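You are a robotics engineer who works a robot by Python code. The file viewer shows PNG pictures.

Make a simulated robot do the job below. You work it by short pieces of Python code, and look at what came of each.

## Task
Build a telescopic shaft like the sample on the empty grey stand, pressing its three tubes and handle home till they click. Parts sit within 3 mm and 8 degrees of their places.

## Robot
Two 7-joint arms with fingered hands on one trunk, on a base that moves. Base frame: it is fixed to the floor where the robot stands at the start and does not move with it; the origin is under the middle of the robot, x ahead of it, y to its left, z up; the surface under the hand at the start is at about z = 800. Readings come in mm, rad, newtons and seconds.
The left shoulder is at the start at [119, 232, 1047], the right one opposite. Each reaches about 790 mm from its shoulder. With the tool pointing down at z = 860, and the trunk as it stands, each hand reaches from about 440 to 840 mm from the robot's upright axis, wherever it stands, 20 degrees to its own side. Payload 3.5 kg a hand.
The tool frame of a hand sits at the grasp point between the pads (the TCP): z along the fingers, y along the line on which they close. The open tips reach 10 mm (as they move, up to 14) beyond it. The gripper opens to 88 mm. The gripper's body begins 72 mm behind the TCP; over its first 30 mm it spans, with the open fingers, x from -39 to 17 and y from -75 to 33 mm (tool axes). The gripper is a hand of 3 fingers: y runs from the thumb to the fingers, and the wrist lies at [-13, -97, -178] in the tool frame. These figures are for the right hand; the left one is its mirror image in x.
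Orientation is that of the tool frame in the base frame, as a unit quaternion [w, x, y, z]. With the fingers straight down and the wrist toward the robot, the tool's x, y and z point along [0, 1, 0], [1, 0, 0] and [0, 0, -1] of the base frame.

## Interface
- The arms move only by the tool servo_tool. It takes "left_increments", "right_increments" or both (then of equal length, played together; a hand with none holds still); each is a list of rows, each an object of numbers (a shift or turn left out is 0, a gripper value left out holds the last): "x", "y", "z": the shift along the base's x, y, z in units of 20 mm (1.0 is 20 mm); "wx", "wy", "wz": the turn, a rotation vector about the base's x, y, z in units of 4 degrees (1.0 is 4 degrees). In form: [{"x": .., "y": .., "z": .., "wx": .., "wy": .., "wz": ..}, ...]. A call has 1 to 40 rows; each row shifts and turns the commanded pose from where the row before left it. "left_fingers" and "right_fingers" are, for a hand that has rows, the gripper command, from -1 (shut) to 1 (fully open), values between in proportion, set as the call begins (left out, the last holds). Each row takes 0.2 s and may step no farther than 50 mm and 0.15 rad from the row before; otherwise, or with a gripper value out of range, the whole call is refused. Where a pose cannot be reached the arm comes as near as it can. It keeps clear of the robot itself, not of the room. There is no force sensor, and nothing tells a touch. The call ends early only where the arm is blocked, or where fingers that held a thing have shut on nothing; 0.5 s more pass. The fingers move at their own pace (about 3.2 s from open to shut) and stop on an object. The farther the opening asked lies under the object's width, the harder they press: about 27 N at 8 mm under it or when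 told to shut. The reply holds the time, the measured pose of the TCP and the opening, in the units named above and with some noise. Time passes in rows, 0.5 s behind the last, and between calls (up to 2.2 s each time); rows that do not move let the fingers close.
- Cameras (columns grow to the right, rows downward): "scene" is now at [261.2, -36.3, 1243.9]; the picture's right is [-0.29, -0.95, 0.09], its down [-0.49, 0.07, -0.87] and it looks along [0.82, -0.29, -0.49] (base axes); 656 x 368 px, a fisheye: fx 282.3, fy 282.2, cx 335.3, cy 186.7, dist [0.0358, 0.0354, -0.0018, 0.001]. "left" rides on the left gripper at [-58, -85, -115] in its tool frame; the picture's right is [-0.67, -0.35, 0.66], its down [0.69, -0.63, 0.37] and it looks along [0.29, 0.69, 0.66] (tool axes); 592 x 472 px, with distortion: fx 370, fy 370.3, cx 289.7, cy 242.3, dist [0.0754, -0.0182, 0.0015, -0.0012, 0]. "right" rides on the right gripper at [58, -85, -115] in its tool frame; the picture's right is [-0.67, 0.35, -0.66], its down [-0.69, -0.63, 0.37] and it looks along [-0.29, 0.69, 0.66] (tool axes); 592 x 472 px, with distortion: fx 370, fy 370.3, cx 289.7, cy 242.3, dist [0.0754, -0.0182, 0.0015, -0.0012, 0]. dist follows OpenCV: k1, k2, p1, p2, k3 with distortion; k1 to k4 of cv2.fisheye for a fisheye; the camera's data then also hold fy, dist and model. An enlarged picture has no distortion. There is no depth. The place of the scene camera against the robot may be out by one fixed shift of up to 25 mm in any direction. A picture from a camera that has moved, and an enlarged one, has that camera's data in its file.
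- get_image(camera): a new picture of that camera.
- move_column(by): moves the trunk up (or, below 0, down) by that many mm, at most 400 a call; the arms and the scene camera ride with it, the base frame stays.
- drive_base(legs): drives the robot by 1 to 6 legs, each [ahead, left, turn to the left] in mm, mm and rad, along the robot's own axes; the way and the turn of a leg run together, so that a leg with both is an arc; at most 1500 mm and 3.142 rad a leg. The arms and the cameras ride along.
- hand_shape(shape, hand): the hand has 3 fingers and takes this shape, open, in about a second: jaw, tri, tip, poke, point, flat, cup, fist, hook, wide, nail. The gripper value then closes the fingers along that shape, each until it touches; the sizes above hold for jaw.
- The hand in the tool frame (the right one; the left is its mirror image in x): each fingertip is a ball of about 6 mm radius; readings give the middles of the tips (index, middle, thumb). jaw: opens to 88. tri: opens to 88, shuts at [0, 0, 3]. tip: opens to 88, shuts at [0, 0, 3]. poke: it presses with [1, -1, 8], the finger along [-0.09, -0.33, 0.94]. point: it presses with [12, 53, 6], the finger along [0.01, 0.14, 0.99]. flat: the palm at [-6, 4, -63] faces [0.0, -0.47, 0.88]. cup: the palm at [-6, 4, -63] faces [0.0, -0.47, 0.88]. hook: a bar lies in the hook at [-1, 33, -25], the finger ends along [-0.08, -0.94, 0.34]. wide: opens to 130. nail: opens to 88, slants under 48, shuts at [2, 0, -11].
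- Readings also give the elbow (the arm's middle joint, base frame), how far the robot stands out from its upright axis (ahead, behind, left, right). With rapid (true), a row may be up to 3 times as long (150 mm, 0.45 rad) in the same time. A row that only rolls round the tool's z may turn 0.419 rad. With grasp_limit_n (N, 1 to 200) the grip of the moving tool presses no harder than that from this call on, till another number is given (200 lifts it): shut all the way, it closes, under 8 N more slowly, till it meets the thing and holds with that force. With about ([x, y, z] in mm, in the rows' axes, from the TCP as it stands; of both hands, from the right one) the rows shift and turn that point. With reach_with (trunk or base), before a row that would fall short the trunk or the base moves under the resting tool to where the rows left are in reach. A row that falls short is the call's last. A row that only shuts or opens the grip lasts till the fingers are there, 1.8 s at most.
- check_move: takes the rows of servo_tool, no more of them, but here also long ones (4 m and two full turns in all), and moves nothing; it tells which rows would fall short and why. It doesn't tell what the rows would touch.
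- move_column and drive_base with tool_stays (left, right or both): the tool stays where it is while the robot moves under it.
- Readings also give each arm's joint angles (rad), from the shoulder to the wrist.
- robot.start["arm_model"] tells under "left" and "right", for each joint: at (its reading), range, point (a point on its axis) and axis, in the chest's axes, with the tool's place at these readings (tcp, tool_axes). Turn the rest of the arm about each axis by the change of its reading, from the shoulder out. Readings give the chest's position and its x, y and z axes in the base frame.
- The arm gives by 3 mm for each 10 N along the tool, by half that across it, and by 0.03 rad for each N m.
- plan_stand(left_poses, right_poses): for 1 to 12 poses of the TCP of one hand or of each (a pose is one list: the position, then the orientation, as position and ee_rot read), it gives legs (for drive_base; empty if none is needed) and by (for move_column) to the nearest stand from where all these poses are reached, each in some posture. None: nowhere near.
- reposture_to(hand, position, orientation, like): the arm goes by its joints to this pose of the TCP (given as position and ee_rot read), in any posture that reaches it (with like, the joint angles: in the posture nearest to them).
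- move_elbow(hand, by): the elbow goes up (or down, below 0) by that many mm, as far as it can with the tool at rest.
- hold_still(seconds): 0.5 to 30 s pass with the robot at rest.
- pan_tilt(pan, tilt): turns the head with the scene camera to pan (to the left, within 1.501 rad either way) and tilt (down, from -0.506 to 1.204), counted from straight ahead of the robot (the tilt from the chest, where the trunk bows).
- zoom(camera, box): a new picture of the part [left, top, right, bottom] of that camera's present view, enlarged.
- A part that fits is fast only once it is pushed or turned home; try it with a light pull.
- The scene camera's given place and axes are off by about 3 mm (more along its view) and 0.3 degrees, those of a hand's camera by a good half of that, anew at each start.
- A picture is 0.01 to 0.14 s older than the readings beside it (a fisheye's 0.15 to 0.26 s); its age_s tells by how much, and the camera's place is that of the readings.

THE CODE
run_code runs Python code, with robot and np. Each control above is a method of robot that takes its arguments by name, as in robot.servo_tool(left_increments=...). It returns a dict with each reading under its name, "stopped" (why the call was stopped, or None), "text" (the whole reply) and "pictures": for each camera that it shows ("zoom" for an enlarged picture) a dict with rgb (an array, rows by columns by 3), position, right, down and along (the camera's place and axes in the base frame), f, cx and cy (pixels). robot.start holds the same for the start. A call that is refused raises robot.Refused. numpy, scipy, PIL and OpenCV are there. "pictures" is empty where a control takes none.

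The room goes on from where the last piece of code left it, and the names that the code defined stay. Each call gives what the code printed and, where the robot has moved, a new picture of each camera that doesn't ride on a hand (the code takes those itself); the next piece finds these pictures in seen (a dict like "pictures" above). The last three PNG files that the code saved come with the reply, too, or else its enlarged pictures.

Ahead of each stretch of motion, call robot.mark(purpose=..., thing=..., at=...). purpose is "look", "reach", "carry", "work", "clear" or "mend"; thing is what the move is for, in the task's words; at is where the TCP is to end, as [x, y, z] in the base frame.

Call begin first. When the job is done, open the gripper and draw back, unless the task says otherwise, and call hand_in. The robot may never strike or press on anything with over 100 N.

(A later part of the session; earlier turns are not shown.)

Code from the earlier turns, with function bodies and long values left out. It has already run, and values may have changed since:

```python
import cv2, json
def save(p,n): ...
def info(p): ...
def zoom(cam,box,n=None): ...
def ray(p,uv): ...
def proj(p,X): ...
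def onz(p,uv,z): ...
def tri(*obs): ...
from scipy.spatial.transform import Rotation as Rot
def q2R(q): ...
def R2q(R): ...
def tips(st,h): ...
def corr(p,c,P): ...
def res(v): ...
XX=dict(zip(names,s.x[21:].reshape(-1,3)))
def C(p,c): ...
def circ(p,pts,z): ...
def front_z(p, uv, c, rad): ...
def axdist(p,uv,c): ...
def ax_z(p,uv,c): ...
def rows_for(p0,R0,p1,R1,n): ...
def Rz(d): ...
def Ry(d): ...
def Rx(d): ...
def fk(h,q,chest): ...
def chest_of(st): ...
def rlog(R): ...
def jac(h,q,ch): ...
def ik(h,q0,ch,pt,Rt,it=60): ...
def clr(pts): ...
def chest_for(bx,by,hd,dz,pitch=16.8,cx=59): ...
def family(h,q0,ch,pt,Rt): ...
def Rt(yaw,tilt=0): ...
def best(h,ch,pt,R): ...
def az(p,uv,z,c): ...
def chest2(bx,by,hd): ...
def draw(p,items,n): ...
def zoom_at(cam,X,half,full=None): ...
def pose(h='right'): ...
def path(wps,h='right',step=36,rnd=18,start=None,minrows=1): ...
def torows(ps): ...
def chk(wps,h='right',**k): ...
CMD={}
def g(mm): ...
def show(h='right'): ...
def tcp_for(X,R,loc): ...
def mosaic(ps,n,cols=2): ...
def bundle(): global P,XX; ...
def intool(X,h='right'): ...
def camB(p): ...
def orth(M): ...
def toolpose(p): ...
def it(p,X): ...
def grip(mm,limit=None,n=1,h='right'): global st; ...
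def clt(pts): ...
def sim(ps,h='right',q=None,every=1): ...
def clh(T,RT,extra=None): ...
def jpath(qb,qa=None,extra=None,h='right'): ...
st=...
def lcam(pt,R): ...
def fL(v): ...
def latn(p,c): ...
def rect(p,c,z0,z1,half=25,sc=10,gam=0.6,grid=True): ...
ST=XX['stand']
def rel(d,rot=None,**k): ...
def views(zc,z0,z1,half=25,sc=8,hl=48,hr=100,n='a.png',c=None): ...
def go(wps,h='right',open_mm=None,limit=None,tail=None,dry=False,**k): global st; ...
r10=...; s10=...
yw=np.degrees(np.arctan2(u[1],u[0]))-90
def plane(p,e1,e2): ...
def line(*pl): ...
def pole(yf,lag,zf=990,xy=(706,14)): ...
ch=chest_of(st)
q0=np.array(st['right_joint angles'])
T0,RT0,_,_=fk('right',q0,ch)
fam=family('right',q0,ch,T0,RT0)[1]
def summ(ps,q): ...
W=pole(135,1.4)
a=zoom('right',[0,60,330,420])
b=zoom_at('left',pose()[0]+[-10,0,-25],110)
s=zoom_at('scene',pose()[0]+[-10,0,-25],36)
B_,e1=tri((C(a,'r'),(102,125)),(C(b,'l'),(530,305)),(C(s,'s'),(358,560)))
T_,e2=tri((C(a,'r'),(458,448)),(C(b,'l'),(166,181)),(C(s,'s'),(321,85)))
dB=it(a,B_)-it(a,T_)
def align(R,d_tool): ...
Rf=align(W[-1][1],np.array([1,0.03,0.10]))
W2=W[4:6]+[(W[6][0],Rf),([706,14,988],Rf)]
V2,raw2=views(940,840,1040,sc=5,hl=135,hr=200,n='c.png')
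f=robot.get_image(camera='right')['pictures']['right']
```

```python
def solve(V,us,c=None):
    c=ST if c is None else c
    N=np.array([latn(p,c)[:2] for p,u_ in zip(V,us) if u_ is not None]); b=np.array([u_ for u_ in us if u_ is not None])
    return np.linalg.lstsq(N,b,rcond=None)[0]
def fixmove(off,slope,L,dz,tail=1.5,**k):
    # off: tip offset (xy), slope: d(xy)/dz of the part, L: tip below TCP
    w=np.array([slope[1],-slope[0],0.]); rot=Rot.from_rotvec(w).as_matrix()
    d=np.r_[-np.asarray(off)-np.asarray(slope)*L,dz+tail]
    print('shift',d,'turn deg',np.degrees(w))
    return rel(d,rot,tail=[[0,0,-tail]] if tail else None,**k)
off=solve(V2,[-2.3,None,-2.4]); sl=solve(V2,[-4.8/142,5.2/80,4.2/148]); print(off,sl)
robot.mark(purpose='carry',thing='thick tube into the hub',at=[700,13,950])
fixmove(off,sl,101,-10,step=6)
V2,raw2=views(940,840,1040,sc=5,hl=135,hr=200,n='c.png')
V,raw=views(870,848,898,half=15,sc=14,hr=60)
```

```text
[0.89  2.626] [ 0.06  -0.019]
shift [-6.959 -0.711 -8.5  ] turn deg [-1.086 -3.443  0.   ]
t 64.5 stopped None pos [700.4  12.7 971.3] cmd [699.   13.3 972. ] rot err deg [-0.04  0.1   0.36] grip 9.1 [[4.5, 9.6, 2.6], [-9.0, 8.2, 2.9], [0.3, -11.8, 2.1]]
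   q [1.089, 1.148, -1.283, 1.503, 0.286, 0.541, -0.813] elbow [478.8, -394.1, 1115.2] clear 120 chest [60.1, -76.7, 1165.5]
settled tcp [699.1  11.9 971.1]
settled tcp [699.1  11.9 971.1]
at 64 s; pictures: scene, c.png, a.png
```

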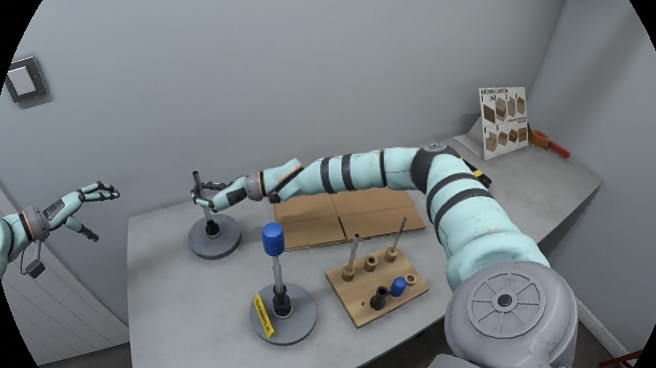

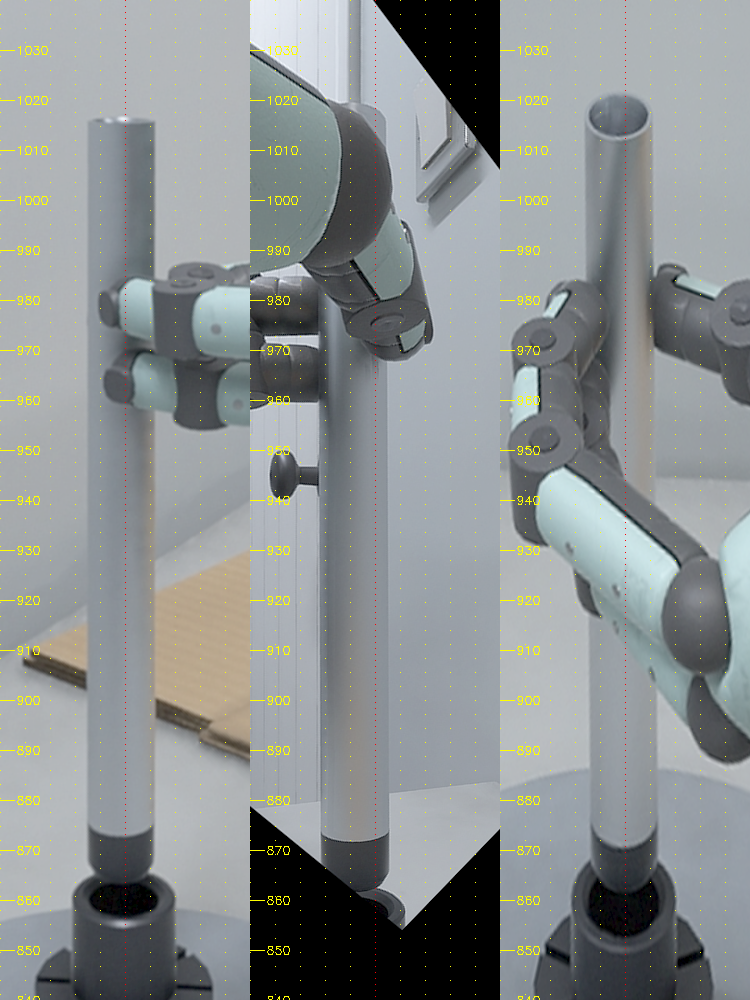

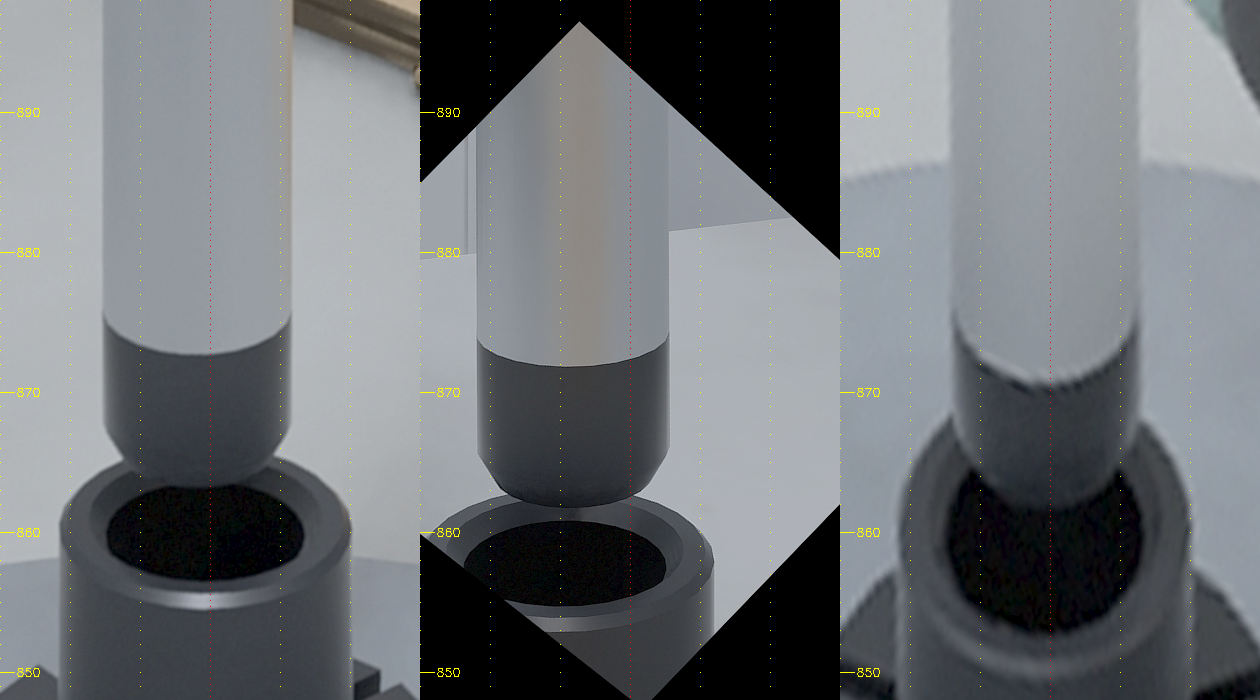

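```python
rel([-0.6,0,-24],step=4)
V2,raw2=views(930,840,1020,sc=5,hl=135,hr=200,n='c.png')
V,raw=views(995,975,1015,half=15,sc=14,hr=60)
```

```text
t 66.5 stopped None pos [699.3  12.6 947.5] cmd [698.4  13.3 948. ] rot err deg [-0.07  0.18  0.33] grip 9.1 [[4.5, 9.6, 2.6], [-9.0, 8.2, 2.9], [0.3, -11.8, 2.1]]
   q [1.038, 1.103, -1.267, 1.457, 0.271, 0.567, -0.859] elbow [477.6, -386.6, 1097.0] clear 118 chest [59.8, -76.7, 1165.6]
settled tcp [698.3  13.5 946.1]
settled tcp [698.3  13.5 946.1]
at 67 s; pictures: scene, c.png, a.png
```

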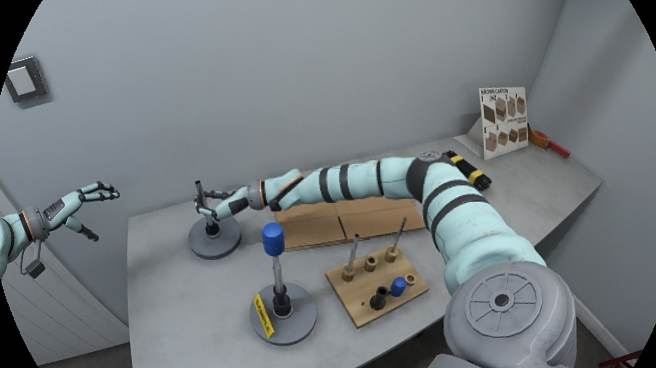

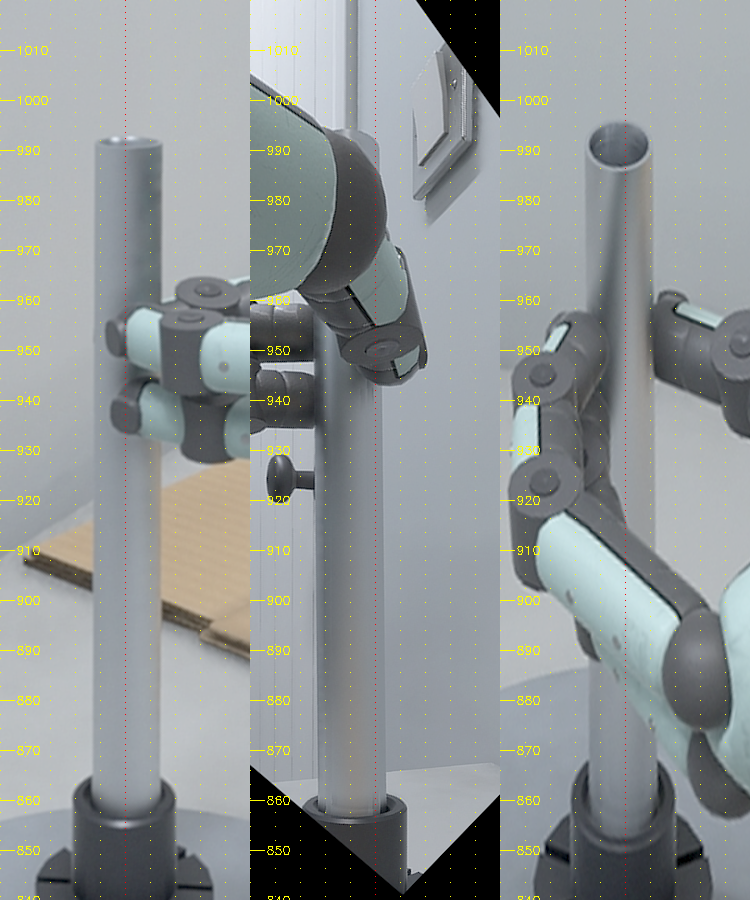

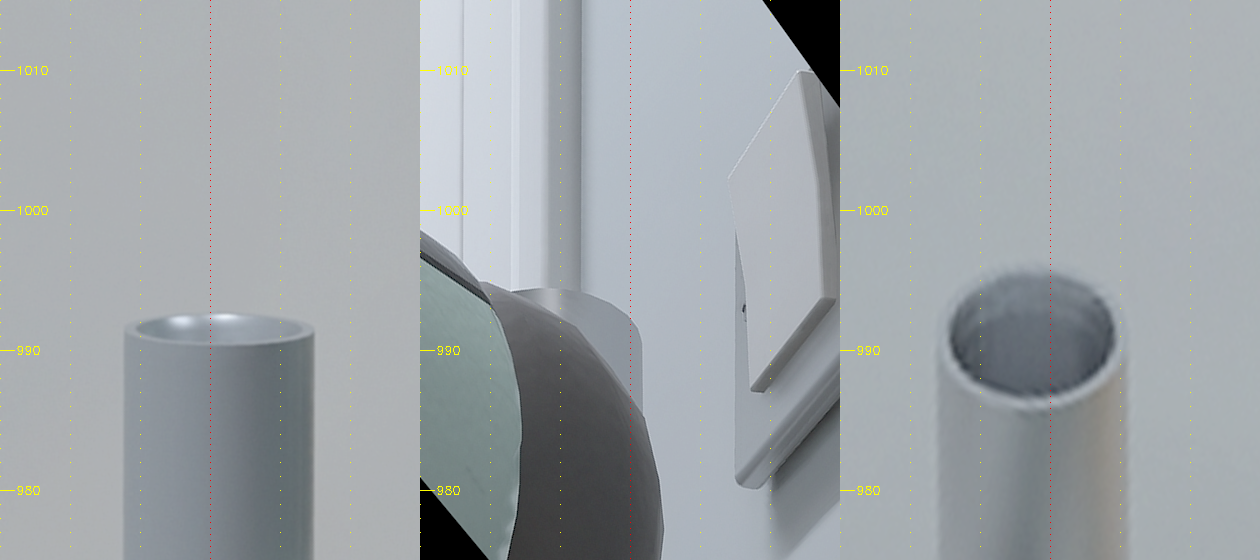

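```python
def lview(zc,z0,z1,half=22,sc=10,hl=48): return rect(C(zoom_at('left',[ST[0],ST[1],zc],hl),'l'),ST,z0,z1,half,sc)
robot.mark(purpose='work',thing='thick tube: press home and light pull',at=[698,13,943])
A=[lview(995,980,1005),lview(845,812,872)]
rel([0,0,-5],step=2,limit=9)
B=[lview(995,980,1005),lview(845,812,872)]
rel([0,0,9],step=3)
D=[lview(995,980,1005),lview(845,812,872)]
mosaic([np.vstack(A),np.vstack(B),np.vstack(D)],'a.png',3)
```

```text
t 67.7 stopped None pos [698.7  12.  944.8] cmd [698.4  13.3 943. ] rot err deg [ 0.1  -0.01  0.45] grip 9.2 [[6.5, 8.6, 3.1], [-9.9, 7.8, 3.4], [-0.9, -12.4, 1.8]]
   q [1.033, 1.094, -1.267, 1.443, 0.265, 0.578, -0.864] elbow [476.5, -382.9, 1099.0] clear 118 chest [58.8, -76.8, 1166.1]
t 69.0 stopped None pos [698.8  13.5 950.9] cmd [698.4  13.3 952. ] rot err deg [-0.07  0.17  0.18] grip 8.4 [[5.6, 8.8, 3.4], [-9.9, 7.8, 3.4], [0.7, -11.2, 2.5]]
   q [1.045, 1.11, -1.267, 1.466, 0.267, 0.562, -0.845] elbow [476.8, -387.8, 1103.3] clear 118 chest [59.9, -76.8, 1165.9]
at 69 s; pictures: scene, a.png
```

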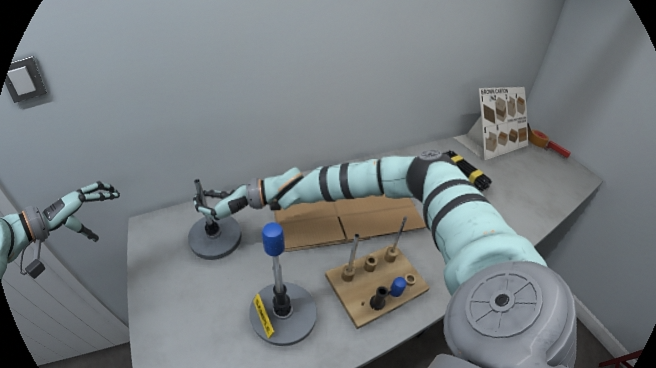

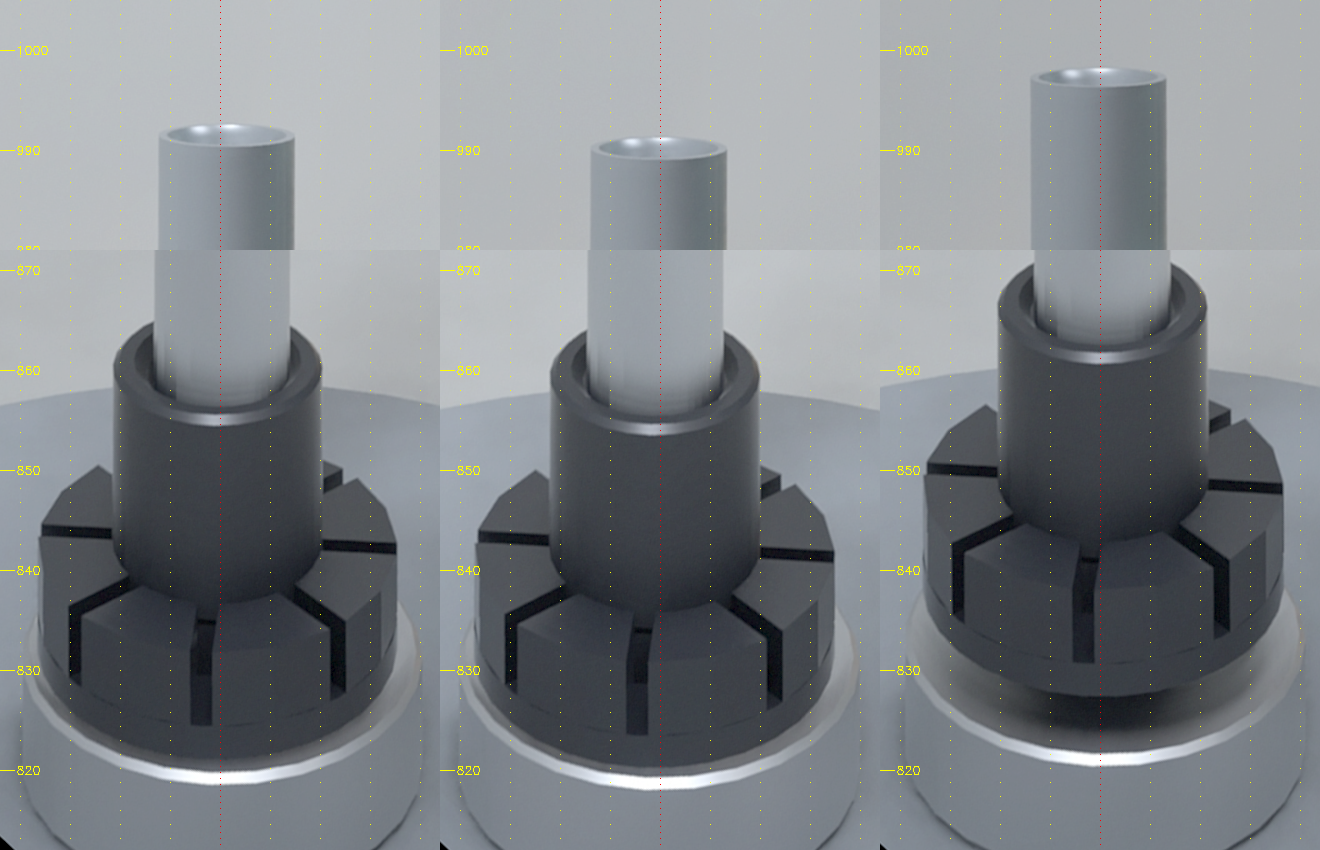

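```python
rel([0,0,-6],step=3)
robot.mark(purpose='clear',thing='thick tube',at=[695,5,1045])
grip(40,limit=9)
p_,R_=CMD['right']
go([(p_+[-2,-2,60],R_),(p_+[-5,-15,110],R_)],step=30)
V2,raw2=views(910,812,1002,sc=5,hl=135,hr=200,n='c.png')
Rr=Rt(32,30); RUN=XX['runner']
pr_=tcp_for([RUN[0],RUN[1],859.5],Rr,[-2,0.8,2.7]); print(pr_)
pra=pr_+[0,-5,140]
o=best('right',chest_of(st),pra,Rr); qra=o[0]; print(qra)
jpath(qra)
sim(path([(pr_,Rr)],start=(pra,Rr)),q=qra,every=100)
print('carry'); sim(path([([pr_[0],pr_[1],1090],Rr),([620,-200,1095],Rt(28,30)),([705,14,1080],Rt(25,30)),([705,14,904],Rt(25,30))],start=(pra,Rr)),q=qra,every=2)
```

```text
t 69.7 stopped None pos [698.1  12.6 945.9] cmd [698.4  13.3 946. ] rot err deg [-0.04  0.1   0.36] grip 8.3 [[5.6, 8.8, 3.4], [-9.9, 7.8, 3.4], [0.5, -12.2, 3.1]]
   q [1.031, 1.101, -1.262, 1.456, 0.264, 0.567, -0.859] elbow [478.7, -388.5, 1097.9] clear 117 chest [59.4, -76.9, 1166.0]
t 71.2 stopped None pos [698.5  13.1 943.9] cmd [698.4  13.3 946. ] rot err deg [-0.12  0.07  0.29] grip 39.9 [[6.0, 26.2, 3.1], [-9.9, 25.7, 3.1], [-0.1, -26.5, 1.6]]
   q [1.033, 1.1, -1.264, 1.454, 0.264, 0.569, -0.857] elbow [478.7, -388.5, 1097.9] clear 118 chest [59.9, -76.8, 1165.9]
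t 72.7 stopped None pos [ 693.7   -1.4 1053.9] cmd [ 693.4   -1.7 1056. ] rot err deg [-0.12  0.07  0.29] grip 40.4 [[6.0, 26.2, 3.1], [-9.9, 25.7, 3.1], [-0.1, -26.5, 1.6]]
   q [1.251, 1.321, -1.337, 1.67, 0.318, 0.476, -0.658] elbow [471.2, -414.9, 1176.3] clear 115 chest [59.6, -77.1, 1165.6]
settled tcp [ 693.7   -1.  1054.2]
[ 416.076 -309.418  862.838]
[-0.619  0.837  0.969  2.407  2.279 -1.6    0.654]
[ 690.   -2. 1057.] tilt 86 [ 472. -417. 1174.] 115 114 140
[ 685.    4. 1045.] tilt 76 [ 465. -424. 1131.] 91 82 123
[ 675.   -9. 1027.] tilt 63 [ 447. -437. 1090.] 73 55 84
[ 657.  -40. 1009.] tilt 49 [ 418. -455. 1053.] 68 32 50
[630. -84. 994.] tilt 39 [ 377. -477. 1023.] 74 30 41
[ 592. -138.  986.] tilt 33 [ 328. -500. 1004.] 98 42 71
[ 543. -199.  985.] tilt 31 [ 270. -522.  999.] 138 52 82
[ 484. -260.  991.] tilt 31 [ 208. -541. 1009.] 188 74 108
[ 416. -314. 1003.] tilt 30 [ 145. -552. 1034.] 239 125 152
[ 416. -314.  991.] [-0.61  0.81  0.93  2.41  2.24 -1.6   0.63] [ 141. -548. 1026.] 237 116 0.0
[ 416. -309.  863.] [-0.52  0.49  0.63  2.26  1.92 -1.62  0.33] [ 108. -481.  950.] 231 54 0.0
carry
[ 416. -314. 1015.] [-0.63  0.87  1.    2.41  2.31 -1.6   0.68] [ 149. -557. 1042.] 240 134 0.0
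[ 418. -310. 1072.] [-0.66  1.01  1.18  2.4   2.46 -1.6   0.79] [ 170. -573. 1082.] 251 182 0.0
[ 462. -285. 1091.] [-0.57  1.21  1.09  2.3   2.39 -1.49  0.86] [ 226. -577. 1112.] 232 183 0.0
[ 522. -252. 1093.] [-0.41  1.42  0.84  2.15  2.27 -1.32  0.84] [ 285. -567. 1147.] 207 179 0.0
[ 583. -220. 1094.] [-0.21  1.69  0.5   1.97  2.28 -1.06  0.72] [ 333. -543. 1204.] 198 189 0.0
[ 630. -175. 1093.] [-0.71  2.09  0.75  1.77  2.55 -0.7   0.41] [ 369. -485. 1292.] 188 199 0.0
[ 655. -111. 1089.] [-0.83  2.34  0.79  1.65  2.66 -0.56  0.37] [ 404. -424. 1315.] 168 214 0.0
[ 681.  -48. 1084.] [-0.93  2.56  0.86  1.47  2.74 -0.51  0.38] [ 431. -362. 1317.] 167 243 0.0
[ 703.    8. 1072.] [-1.15  2.56  1.18  1.48  2.2  -0.47  0.81] [ 446. -361. 1287.] 154 231 32.3
[ 705.   14. 1009.] [-1.15  2.56  1.03  1.58  1.97 -0.25  0.93] [ 447. -363. 1283.] 118 190 55.9
[705.  14. 940.] [-1.15  2.56  1.27  1.54  1.74 -0.26  1.02] [ 445. -359. 1291.] 169 258 244.1
[705.  14. 904.] [-1.15  2.56  0.85  1.71  0.61 -0.1   2.2 ] [ 447. -367. 1279.] 83 127 107.5
at 73 s; pictures: scene, c.png
```

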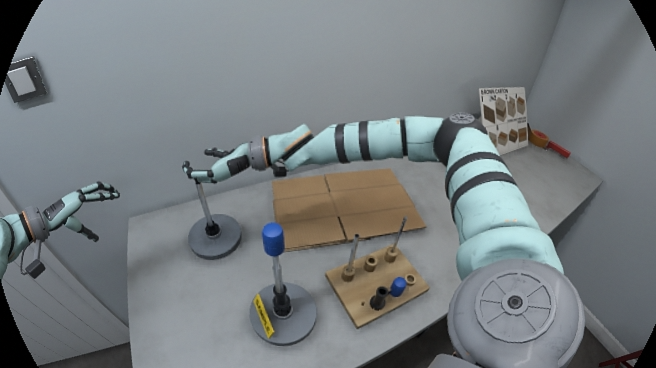

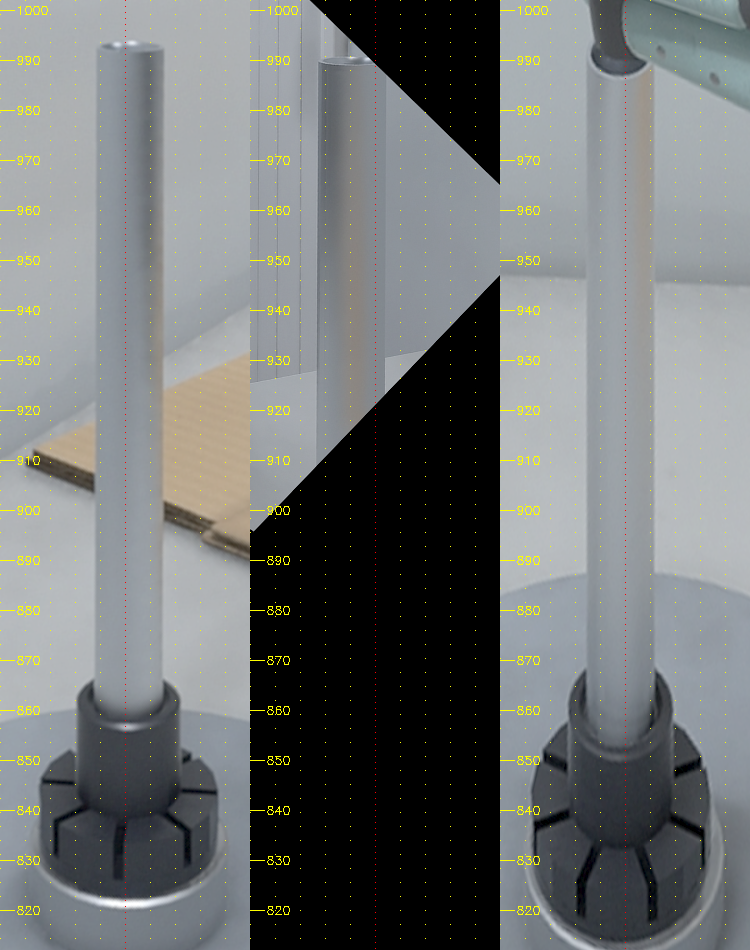

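```python
ch=chest_of(st); q0=np.array(st['right_joint angles']); p_,R_=CMD['right']
def mix(Ra,Rb,t): return cv2.Rodrigues(rlog(Rb@Ra.T)*t)[0]@Ra
def carryW(R1): return [([pr_[0],pr_[1],1000],Rr),([470,-325,1030],Rr),([580,-290,1030],Rr),([670,-110,1070],R1),([705,14,1075],R1),([705,14,904],R1)]
for nm,Wv in [('direct',[([620,-220,1080],mix(R_,Rr,.55)),([430,-310,1030],Rr),(pr_+[0,0,90],Rr),(pr_,Rr)]),
              ('via70',[([660,-150,1080],Rt(85,-35)),([560,-280,1060],Rt(55,0)),([430,-310,1030],Rr),(pr_+[0,0,90],Rr),(pr_,Rr)]),
              ('via50',[([680,-150,1090],Rt(70,-35)),([570,-280,1060],Rt(40,0)),([430,-310,1030],Rr),(pr_+[0,0,90],Rr),(pr_,Rr)])]:
    ps=path(Wv,start=CMD['right']); o=summ(ps,q0); print(nm,len(ps),o)
    print('   back',summ(path(carryW(Rt(25,30)),start=(pr_,Rr)),o[2]))
qq=sim(path([(pr_,Rr)],start=(pra,Rr)),q=qra,every=100)
sim(path(carryW(Rt(25,30)),start=(pr_,Rr)),q=qq,every=3)
```

```text
direct 31 (array([105.,  54., 102.,  -5.]), np.float64(0.32), array([ 1.61,  2.19, -2.56,  2.26,  0.15,  0.27,  1.4 ]), array([ 266., -554., 1248.]))
   back (array([108.,  55., 135.,  -5.]), np.float64(2.05), array([ 1.77,  0.94, -2.2 ,  1.38, -0.13,  0.08,  2.89]), array([ 508., -284., 1231.]))
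via70 33 (array([ 97.,  53., 106.,  -9.]), np.float64(0.48), array([ 1.69,  2.26, -2.57,  2.28,  2.86, -0.25, -1.06]), array([ 246., -558., 1241.]))
   back (array([109.,  55., 135.,  -0.]), np.float64(0.25), array([ 1.34,  1.03, -1.46,  1.38,  1.64, -0.48,  0.98]), array([ 503., -338., 1149.]))
via50 34 (array([93., 53., 91., -9.]), np.float64(0.29), array([ 1.68,  2.26, -2.56,  2.28,  2.86, -0.25, -1.06]), array([ 247., -558., 1242.]))
   back (array([109.,  55., 135.,  -1.]), np.float64(0.25), array([ 1.34,  1.03, -1.45,  1.38,  1.64, -0.48,  0.98]), array([ 503., -338., 1148.]))
[ 416. -314.  991.] [-0.61  0.81  0.93  2.41  2.24 -1.6   0.63] [ 141. -548. 1026.] 237 116 0.0
[ 416. -309.  863.] [-0.52  0.49  0.63  2.26  1.92 -1.62  0.33] [ 108. -481.  950.] 231 54 0.0
[ 416. -309.  875.] [-0.53  0.52  0.65  2.28  1.95 -1.62  0.36] [ 111. -488.  956.] 231 55 0.0
[ 416. -310.  971.] [-0.59  0.76  0.86  2.4   2.18 -1.6   0.61] [ 138. -539. 1011.] 231 100 0.0
[ 484. -319. 1029.] [-0.46  1.05  0.9   2.19  2.3  -1.59  0.68] [ 217. -564. 1058.] 244 119 0.0
[ 580. -282. 1032.] [-0.11  1.27  0.52  1.92  2.21 -1.46  0.65] [ 311. -546. 1083.] 229 122 0.0
[ 629. -192. 1052.] [ 0.37  1.38  0.04  1.86  2.03 -1.29  0.86] [ 386. -509. 1116.] 181 132 0.0
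[ 673.  -97. 1070.] [ 0.86  1.21 -0.35  1.72  1.83 -1.36  1.1 ] [ 456. -434. 1115.] 165 104 0.0
[ 702.    2. 1071.] [ 1.12  0.95 -0.52  1.49  1.66 -1.39  1.17] [ 496. -342. 1111.] 135 93 0.0
[705.  14. 977.] [ 0.98  0.85 -0.55  1.44  1.49 -1.21  1.05] [ 483. -335. 1061.] 102 46 0.0
[705.  14. 904.] [ 0.88  0.77 -0.56  1.37  1.38 -1.06  0.93] [ 468. -330. 1027.] 94 3 0.2
at 73 s; pictures: none, as the robot has not moved
```

```python
Wv=[([660,-150,1085],Rt(85,-35)),([560,-300,1090],Rt(52,5))]
qi=summ(path(Wv,start=CMD['right']),q0)[2]
pra=pr_+[0,-5,160]; qra=ik('right',qra,ch,pra,Rr)[0]
jpath(qra,qi)
```

```text
[ 561. -299. 1090.] tilt 5 [ 290. -552. 1213.] 235 198 167
[ 558. -280. 1103.] tilt 9 [ 315. -536. 1261.] 213 224 147
[ 543. -233. 1089.] tilt 15 [ 357. -511. 1274.] 164 210 95
[ 513. -183. 1060.] tilt 16 [ 397. -491. 1249.] 109 187 34
[ 474. -149. 1037.] tilt 15 [ 418. -486. 1194.] 69 166 -14
[ 445. -140. 1028.] tilt 18 [ 404. -496. 1125.] 58 135 -31
[ 435. -163. 1026.] tilt 26 [ 350. -520. 1065.] 86 115 -19
[ 432. -223. 1023.] tilt 31 [ 261. -546. 1035.] 153 115 50
[ 416. -314. 1023.] tilt 30 [ 151. -560. 1048.] 242 141 152
at 73 s; pictures: none, as the robot has not moved
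```

```python
T0,RT0,_,_=fk('right',q0,ch); fam=family('right',q0,ch,T0,RT0)[1]
print([int(a[1][3][2]) for a in fam])
for ez in (1176,1150,1125,1100):
    qe=min([a for a in fam if a[1][3][1]<-300],key=lambda a:abs(a[1][3][2]-ez))[0]
    for nm,Wv in [('direct',[([620,-220,1080],mix(R_,Rr,.55)),([430,-310,1030],Rr),(pr_+[0,0,90],Rr),(pr_,Rr)]),
              ('via70',[([660,-150,1080],Rt(85,-35)),([560,-280,1060],Rt(55,0)),([430,-310,1030],Rr),(pr_+[0,0,90],Rr),(pr_,Rr)]),
              ('early',[([700,-90,1070],Rt(70,-20)),([650,-200,1050],Rt(35,20)),([560,-310,1030],Rr),([430,-320,1020],Rr),(pr_+[0,0,90],Rr),(pr_,Rr)])]:
        ps=path(Wv,start=CMD['right']); print(ez,nm,len(ps),summ(ps,qe))
```

```text
[1299, 1286, 1273, 1260, 1246, 1233, 1221, 1208, 1196, 1185, 1174, 1163, 1152, 1142, 1131, 1121, 1109, 1097, 1085, 1071, 1056, 1040, 1023, 1006, 990]
1176 direct 31 (array([105.,  54., 102.,  -5.]), np.float64(0.32), array([ 1.61,  2.19, -2.56,  2.26,  0.15,  0.27,  1.4 ]), array([ 266., -554., 1248.]))
1176 via70 33 (array([ 97.,  53., 106.,  -9.]), np.float64(0.48), array([ 1.69,  2.26, -2.57,  2.28,  2.86, -0.25, -1.06]), array([ 246., -558., 1241.]))
1176 early 39 (array([100.,  53.,  93.,  -9.]), np.float64(0.39), array([ 1.69,  2.26, -2.57,  2.28,  2.86, -0.25, -1.06]), array([ 246., -558., 1241.]))
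1150 direct 31 (array([105.,  54., 102.,  -1.]), np.float64(0.49), array([ 1.61,  2.19, -2.56,  2.26,  0.16,  0.27,  1.39]), array([ 266., -554., 1248.]))
1150 via70 33 (array([ 97.,  53., 106.,  -9.]), np.float64(0.55), array([ 1.69,  2.26, -2.57,  2.28,  2.86, -0.25, -1.06]), array([ 246., -558., 1241.]))
1150 early 39 (array([100.,  53.,  93.,  -9.]), np.float64(0.39), array([ 1.69,  2.26, -2.57,  2.28,  2.86, -0.25, -1.06]), array([ 246., -558., 1241.]))
1125 direct 31 (array([105.,  54., 102.,  -2.]), np.float64(0.42), array([ 1.61,  2.19, -2.56,  2.26,  0.16,  0.27,  1.39]), array([ 266., -554., 1248.]))
1125 via70 33 (array([ 98.,  53., 106.,  -9.]), np.float64(0.61), array([ 1.69,  2.26, -2.57,  2.28,  2.86, -0.25, -1.06]), array([ 246., -558., 1241.]))
1125 early 39 (array([100.,  53.,  93.,  -9.]), np.float64(0.67), array([ 1.69,  2.26, -2.57,  2.28,  2.86, -0.25, -1.06]), array([ 246., -558., 1241.]))
1100 direct 31 (array([105.,  54., 102.,  -1.]), np.float64(0.46), array([ 1.61,  2.19, -2.56,  2.26,  0.16,  0.27,  1.39]), array([ 266., -554., 1248.]))
1100 via70 33 (array([ 98.,  53., 106.,  -9.]), np.float64(0.87), array([ 1.69,  2.26, -2.57,  2.28,  2.86, -0.25, -1.06]), array([ 246., -558., 1241.]))
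1100 early 39 (array([100.,  53.,  93.,  -9.]), np.float64(1.01), array([ 1.69,  2.26, -2.57,  2.28,  2.86, -0.25, -1.06]), array([ 246., -558., 1241.]))
at 73 s; pictures: none, as the robot has not moved
```

```python
for pm in ([660,-170,1085.],[670,-220,1085.]):
    pm=np.array(pm); qm=ik('right',[0.62,1.15,-0.1,1.75,1.95,-1.45,1.0],ch,pm,Rr)[0]; print(qm)
    jpath(qm)
    Wr=[([570,-305,1035],Rr),([440,-322,1020],Rr),(pr_+[0,0,100],Rr),(pr_+[0,0,6],Rr)]
    sim(path(Wr,start=(pm,Rr)),q=qm,every=3)
```

```text
[ 0.656  1.243 -0.04   1.685  2.076 -1.55   0.886]
[ 690.   -2. 1057.] tilt 86 [ 472. -417. 1174.] 115 114 140
[ 729.  -15. 1073.] tilt 78 [ 470. -420. 1164.] 126 121 157
[ 755.  -36. 1079.] tilt 67 [ 467. -424. 1154.] 133 120 158
[ 767.  -61. 1077.] tilt 54 [ 463. -429. 1145.] 143 117 146
[ 765.  -84. 1071.] tilt 40 [ 459. -435. 1136.] 156 113 136
[ 750. -106. 1067.] tilt 28 [ 453. -442. 1127.] 172 110 134
[ 726. -126. 1067.] tilt 21 [ 446. -449. 1118.] 186 109 143
[ 694. -146. 1073.] tilt 23 [ 438. -456. 1110.] 194 108 161
[ 660. -170. 1085.] tilt 30 [ 429. -465. 1103.] 206 110 160
[ 653. -180. 1081.] [ 0.6   1.26  0.    1.71  2.09 -1.54  0.87] [ 421. -474. 1101.] 206 114 0.0
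[ 603. -255. 1054.] [ 0.11  1.29  0.39  1.86  2.19 -1.52  0.74] [ 349. -528. 1087.] 221 137 0.0
[ 528. -310. 1030.] [-0.28  1.12  0.76  2.06  2.26 -1.61  0.69] [ 263. -554. 1056.] 241 114 0.0
[ 435. -318. 1005.] [-0.53  0.86  0.94  2.34  2.28 -1.66  0.69] [ 167. -550. 1025.] 240 116 0.0
[ 416. -309.  906.] [-0.51  0.56  0.72  2.34  2.02 -1.68  0.47] [ 120. -496.  961.] 231 63 0.0
[ 416. -309.  869.] [-0.49  0.46  0.66  2.27  1.94 -1.69  0.37] [ 111. -474.  942.] 231 54 0.0
[ 0.564  1.289  0.059  1.595  2.177 -1.593  0.759]
[ 690.   -2. 1057.] tilt 86 [ 472. -417. 1174.] 115 114 140
[ 736.  -23. 1073.] tilt 79 [ 469. -423. 1164.] 131 122 162
[ 768.  -53. 1078.] tilt 68 [ 464. -429. 1153.] 143 119 169
[ 784.  -87. 1074.] tilt 54 [ 459. -436. 1144.] 158 116 162
[ 783. -119. 1067.] tilt 39 [ 452. -444. 1135.] 176 114 156
[ 768. -147. 1061.] tilt 26 [ 445. -453. 1127.] 195 113 158
[ 741. -171. 1061.] tilt 19 [ 436. -462. 1119.] 214 114 169
[ 707. -194. 1070.] tilt 22 [ 426. -472. 1113.] 227 118 190
[ 670. -220. 1085.] tilt 30 [ 415. -482. 1107.] 239 125 196
[ 661. -228. 1081.] [ 0.5   1.3   0.11  1.63  2.19 -1.58  0.75] [ 405. -490. 1105.] 241 128 0.0
[ 593. -285. 1047.] [-0.01  1.26  0.51  1.85  2.24 -1.56  0.68] [ 327. -538. 1080.] 241 140 0.0
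[ 497. -315. 1027.] [-0.38  1.05  0.85  2.16  2.28 -1.63  0.71] [ 233. -558. 1048.] 240 113 0.0
[ 422. -313.  976.] [-0.55  0.76  0.88  2.38  2.2  -1.66  0.64] [ 146. -536. 1004.] 234 100 0.0
[ 416. -309.  881.] [-0.5   0.49  0.68  2.3   1.97 -1.68  0.4 ] [ 113. -482.  949.] 231 56 0.0
[ 416. -309.  869.] [-0.49  0.46  0.66  2.27  1.94 -1.69  0.37] [ 111. -474.  943.] 231 54 0.0
at 73 s; pictures: none, as the robot has not moved
```

```python
def repost(p,R,q):
    global st
    st=robot.reposture_to(hand='right',position=[float(a) for a in p],orientation=[float(a) for a in R2q(R)],like=[float(a) for a in q]); CMD['right']=(np.array(p,float),R); show()
    assert not st['stopped'] and np.linalg.norm(pose()[0]-p)<7
robot.mark(purpose='reach',thing='runner (black sleeve)',at=pr_.tolist())
repost(pm,Rr,qm)
go(Wr,tail=[[0,0,-4],[0,0,-2]],open_mm=40,limit=8)
r15=zoom('right',[150,190,400,420]); s15=zoom_at('scene',RUN+[0,0,-15],28); mosaic([r15,s15],'a.png')
print(toolpose(r15)[0], it(r15,RUN), it(r15,[RUN[0],RUN[1],859.5]),proj(C(r15,'r'),RUN),proj(C(s15,'s'),RUN))
```

```text
t 75.8 stopped None pos [ 670.  -220.1 1086.3] cmd [ 670. -220. 1085.] rot err deg [-0.02  0.12 -0.09] grip 40.5 [[6.0, 26.2, 3.1], [-9.9, 25.7, 3.1], [-0.1, -26.5, 1.6]]
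   q [0.548, 1.328, 0.044, 1.614, 2.194, -1.552, 0.75] elbow [410.8, -486.7, 1113.2] clear 242 chest [59.3, -77.7, 1166.7]
t 79.9 stopped None pos [ 416.  -309.9  863.8] cmd [ 416.1 -309.4  862.8] rot err deg [-0.02  0.12 -0.09] grip 40.5 [[6.0, 26.2, 3.1], [-9.9, 25.7, 3.1], [-0.1, -26.5, 1.6]]
   q [-0.497, 0.447, 0.656, 2.272, 1.937, -1.689, 0.354] elbow [108.2, -470.8, 941.6] clear 233 chest [58.1, -78.2, 1165.6]
[ 414.538 -310.662  862.277] [  5.9   2.7 -10.6] [-1.5  2.8  2.3] [293.703 230.515] [327.398 276.344]
at 80 s; pictures: scene, a.png
```

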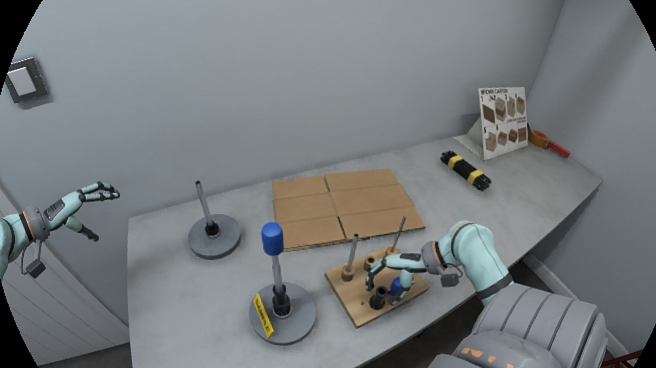

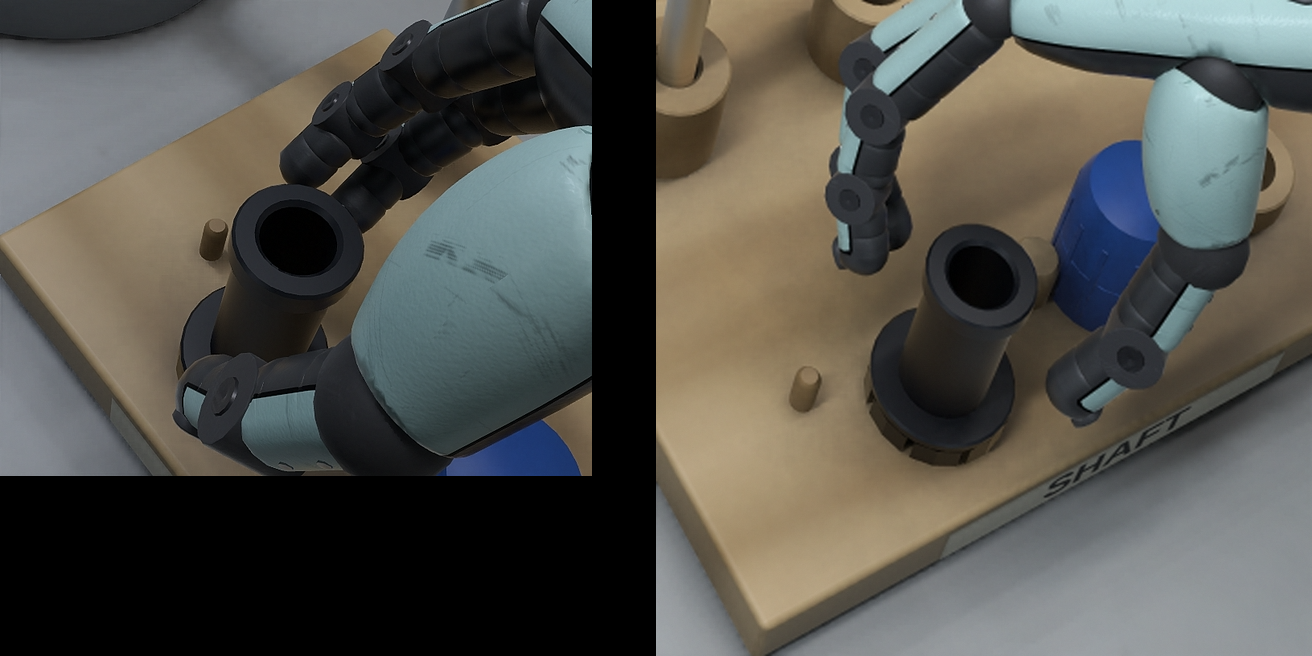

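```python
print(it(r15,onz(C(r15,'r'),(298,237),874.4)-[0,0,15]))
grip(0,limit=8,n=3)
a=zoom('right',[150,190,400,420])
robot.mark(purpose='carry',thing='runner over the thick tube',at=[705,14,906])
rel([0,0,35],step=12)
b=zoom('right',[150,190,400,420]); s=zoom_at('scene',RUN+[0,0,15],28); mosaic([a,b,s],'a.png',3)
```

```text
[-2.6  1.9  1.8]
t 82.3 stopped None pos [ 416.2 -309.8  863.4] cmd [ 416.1 -309.4  862.8] rot err deg [-0.02  0.12 -0.09] grip 14.7 [[6.1, 11.1, 2.3], [-9.2, 11.4, 3.6], [-1.0, -16.5, 2.0]]
   q [-0.496, 0.447, 0.656, 2.271, 1.936, -1.689, 0.353] elbow [107.9, -470.0, 940.2] clear 233 chest [58.1, -78.2, 1165.6]
t 83.6 stopped None pos [ 416.4 -309.6  897.8] cmd [ 416.1 -309.4  897.8] rot err deg [-0.09 -0.   -0.05] grip 14.6 [[6.1, 11.1, 2.3], [-9.2, 11.4, 3.6], [-1.0, -16.5, 2.0]]
   q [-0.513, 0.531, 0.712, 2.33, 2.009, -1.689, 0.456] elbow [111.8, -491.0, 956.3] clear 233 chest [58.1, -78.3, 1166.0]
at 84 s; pictures: scene, a.png
```

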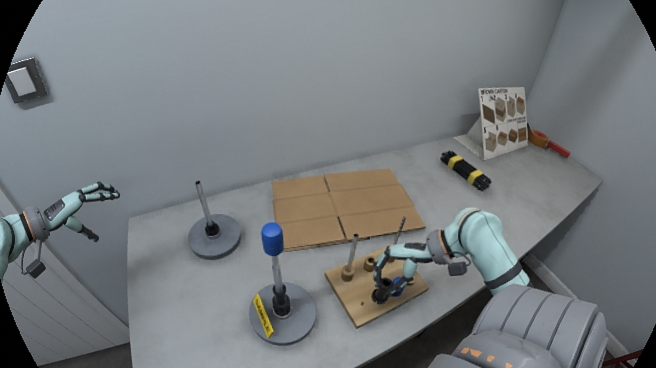

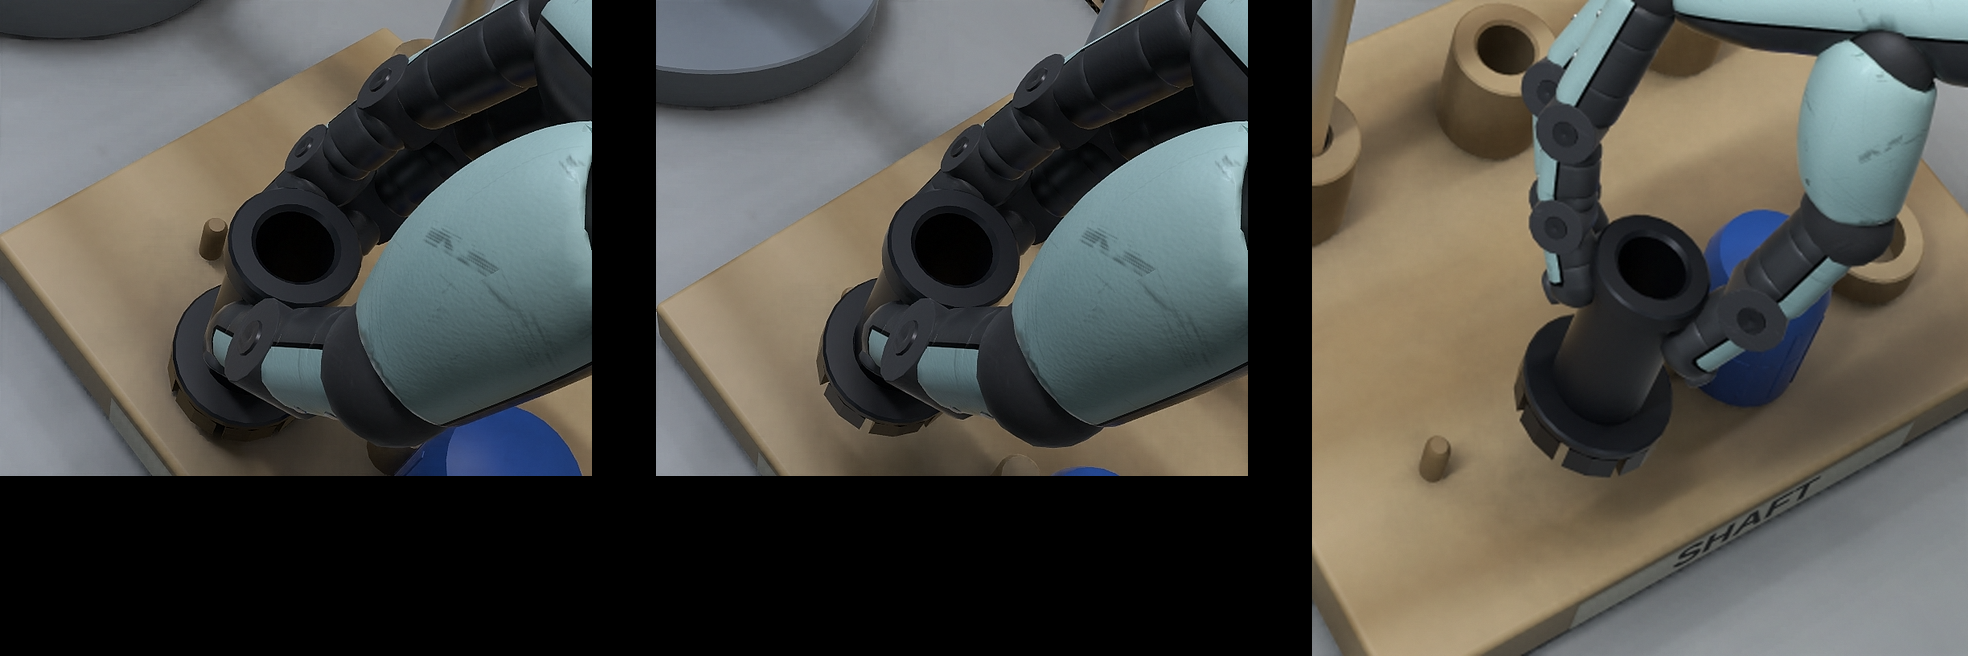

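```python
R1=Rt(26,30); pR=tcp_for([706,14.6,1047-3.3],R1,[-2,0.3,2.7])
go([([pr_[0],pr_[1],1000],Rr),([470,-325,1035],Rr),([580,-290,1035],Rr),([670,-110,1070],R1),([pR[0],pR[1],1075],R1),(pR+[0,0,5],R1)],tail=[[0,0,-3.5],[0,0,-1.5]],step=30)
st=robot.move_elbow(hand='right',by=float(1185-st['right_elbow'][2])); show()
sim(path([([pR[0],pR[1],905],R1)],start=CMD['right']),every=100)
V,raw=views(1020,978,1068,half=22,sc=9,hl=70,hr=130)
```

```text
t 89.1 stopped None pos [ 707.3   15.4 1046.8] cmd [ 705.6   14.8 1047. ] rot err deg [-0.14  0.03 -0.  ] grip 14.9 [[5.1, 10.0, 3.3], [-8.7, 10.5, 2.5], [-0.1, -15.0, 1.8]]
   q [1.082, 0.869, -0.473, 1.464, 1.597, -1.403, 1.131] elbow [497.9, -325.1, 1091.7] clear 118 chest [60.0, -77.5, 1164.9]
t 90.2 stopped None pos [ 707.4   15.6 1046.4] cmd [ 705.6   14.8 1047. ] rot err deg [-0.16  0.04 -0.09] grip 15.0 [[5.1, 10.0, 3.3], [-8.7, 10.5, 2.5], [-0.1, -15.0, 1.8]]
   q [1.391, 1.129, -1.096, 1.482, 1.791, -0.951, 1.077] elbow [496.7, -355.8, 1182.7] clear 148 chest [60.1, -77.3, 1164.5]
[ 706.   15. 1035.] [ 1.37  1.11 -1.1   1.46  1.78 -0.93  1.05] [ 500. -355. 1174.] 142 151 0.3
[706.  15. 905.] [ 1.16  0.99 -1.14  1.37  1.59 -0.68  0.94] [ 496. -345. 1109.] 109 76 0.2
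settled tcp [ 705.6   15.7 1046.6]
at 90 s; pictures: scene, a.png
```

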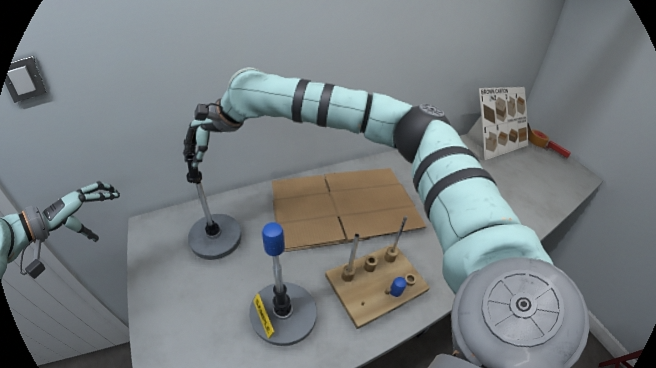

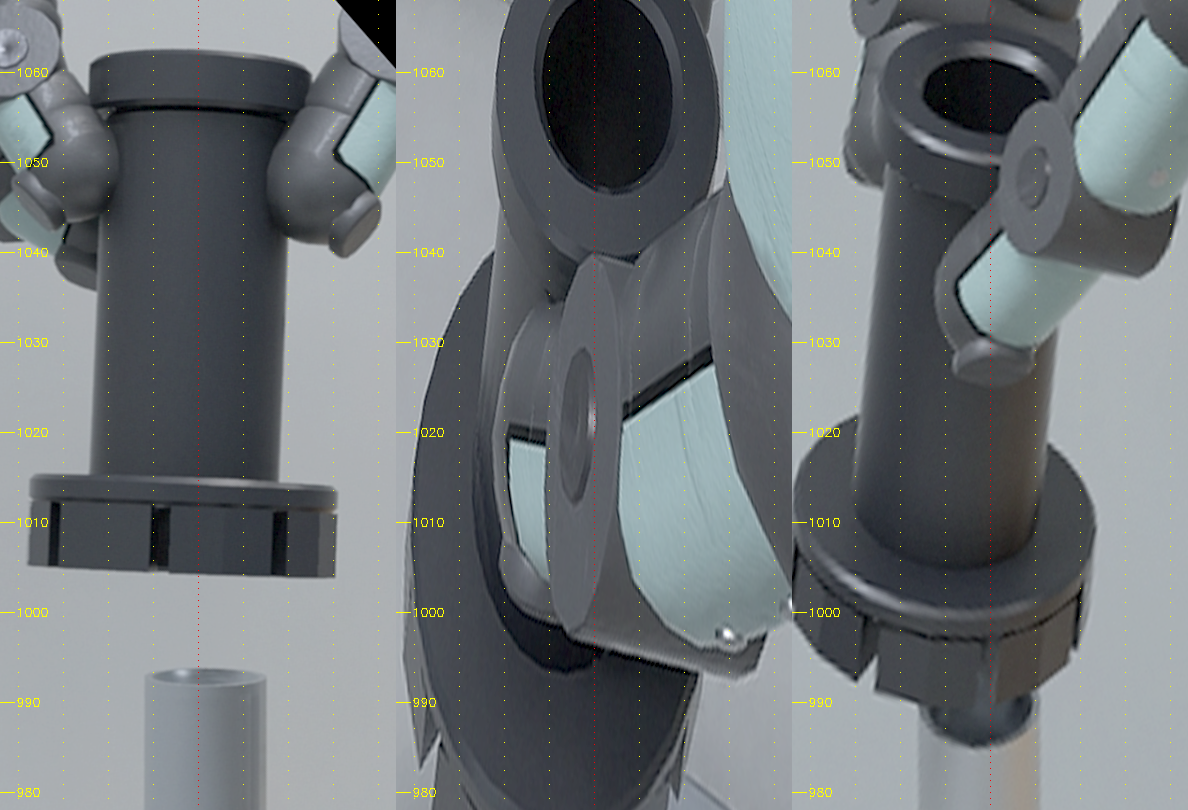

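```python
off=solve(V,[-2.6,None,-4.8]); sl=solve(V,[0.039,None,0.10]); print(off,sl)
fixmove(off,sl,44,-7.5,step=8)
V,raw=views(1015,972,1062,half=22,sc=9,hl=70,hr=130)
```

```text
[-0.405  4.813] [ 0.025 -0.097]
shift [-0.695 -0.546 -6.   ] turn deg [-5.557 -1.432  0.   ]
t 92.2 stopped None pos [ 705.6   14.1 1038.6] cmd [ 704.9   14.3 1039.5] rot err deg [-0.29 -0.12  0.05] grip 14.9 [[4.9, 11.5, 3.3], [-10.2, 11.5, 2.4], [0.7, -16.4, 1.3]]
   q [1.433, 1.105, -1.136, 1.478, 1.751, -1.037, 1.129] elbow [501.1, -345.8, 1187.8] clear 144 chest [60.1, -77.5, 1164.5]
settled tcp [ 704.5   14.2 1038.8]
at 92 s; pictures: scene, a.png
```

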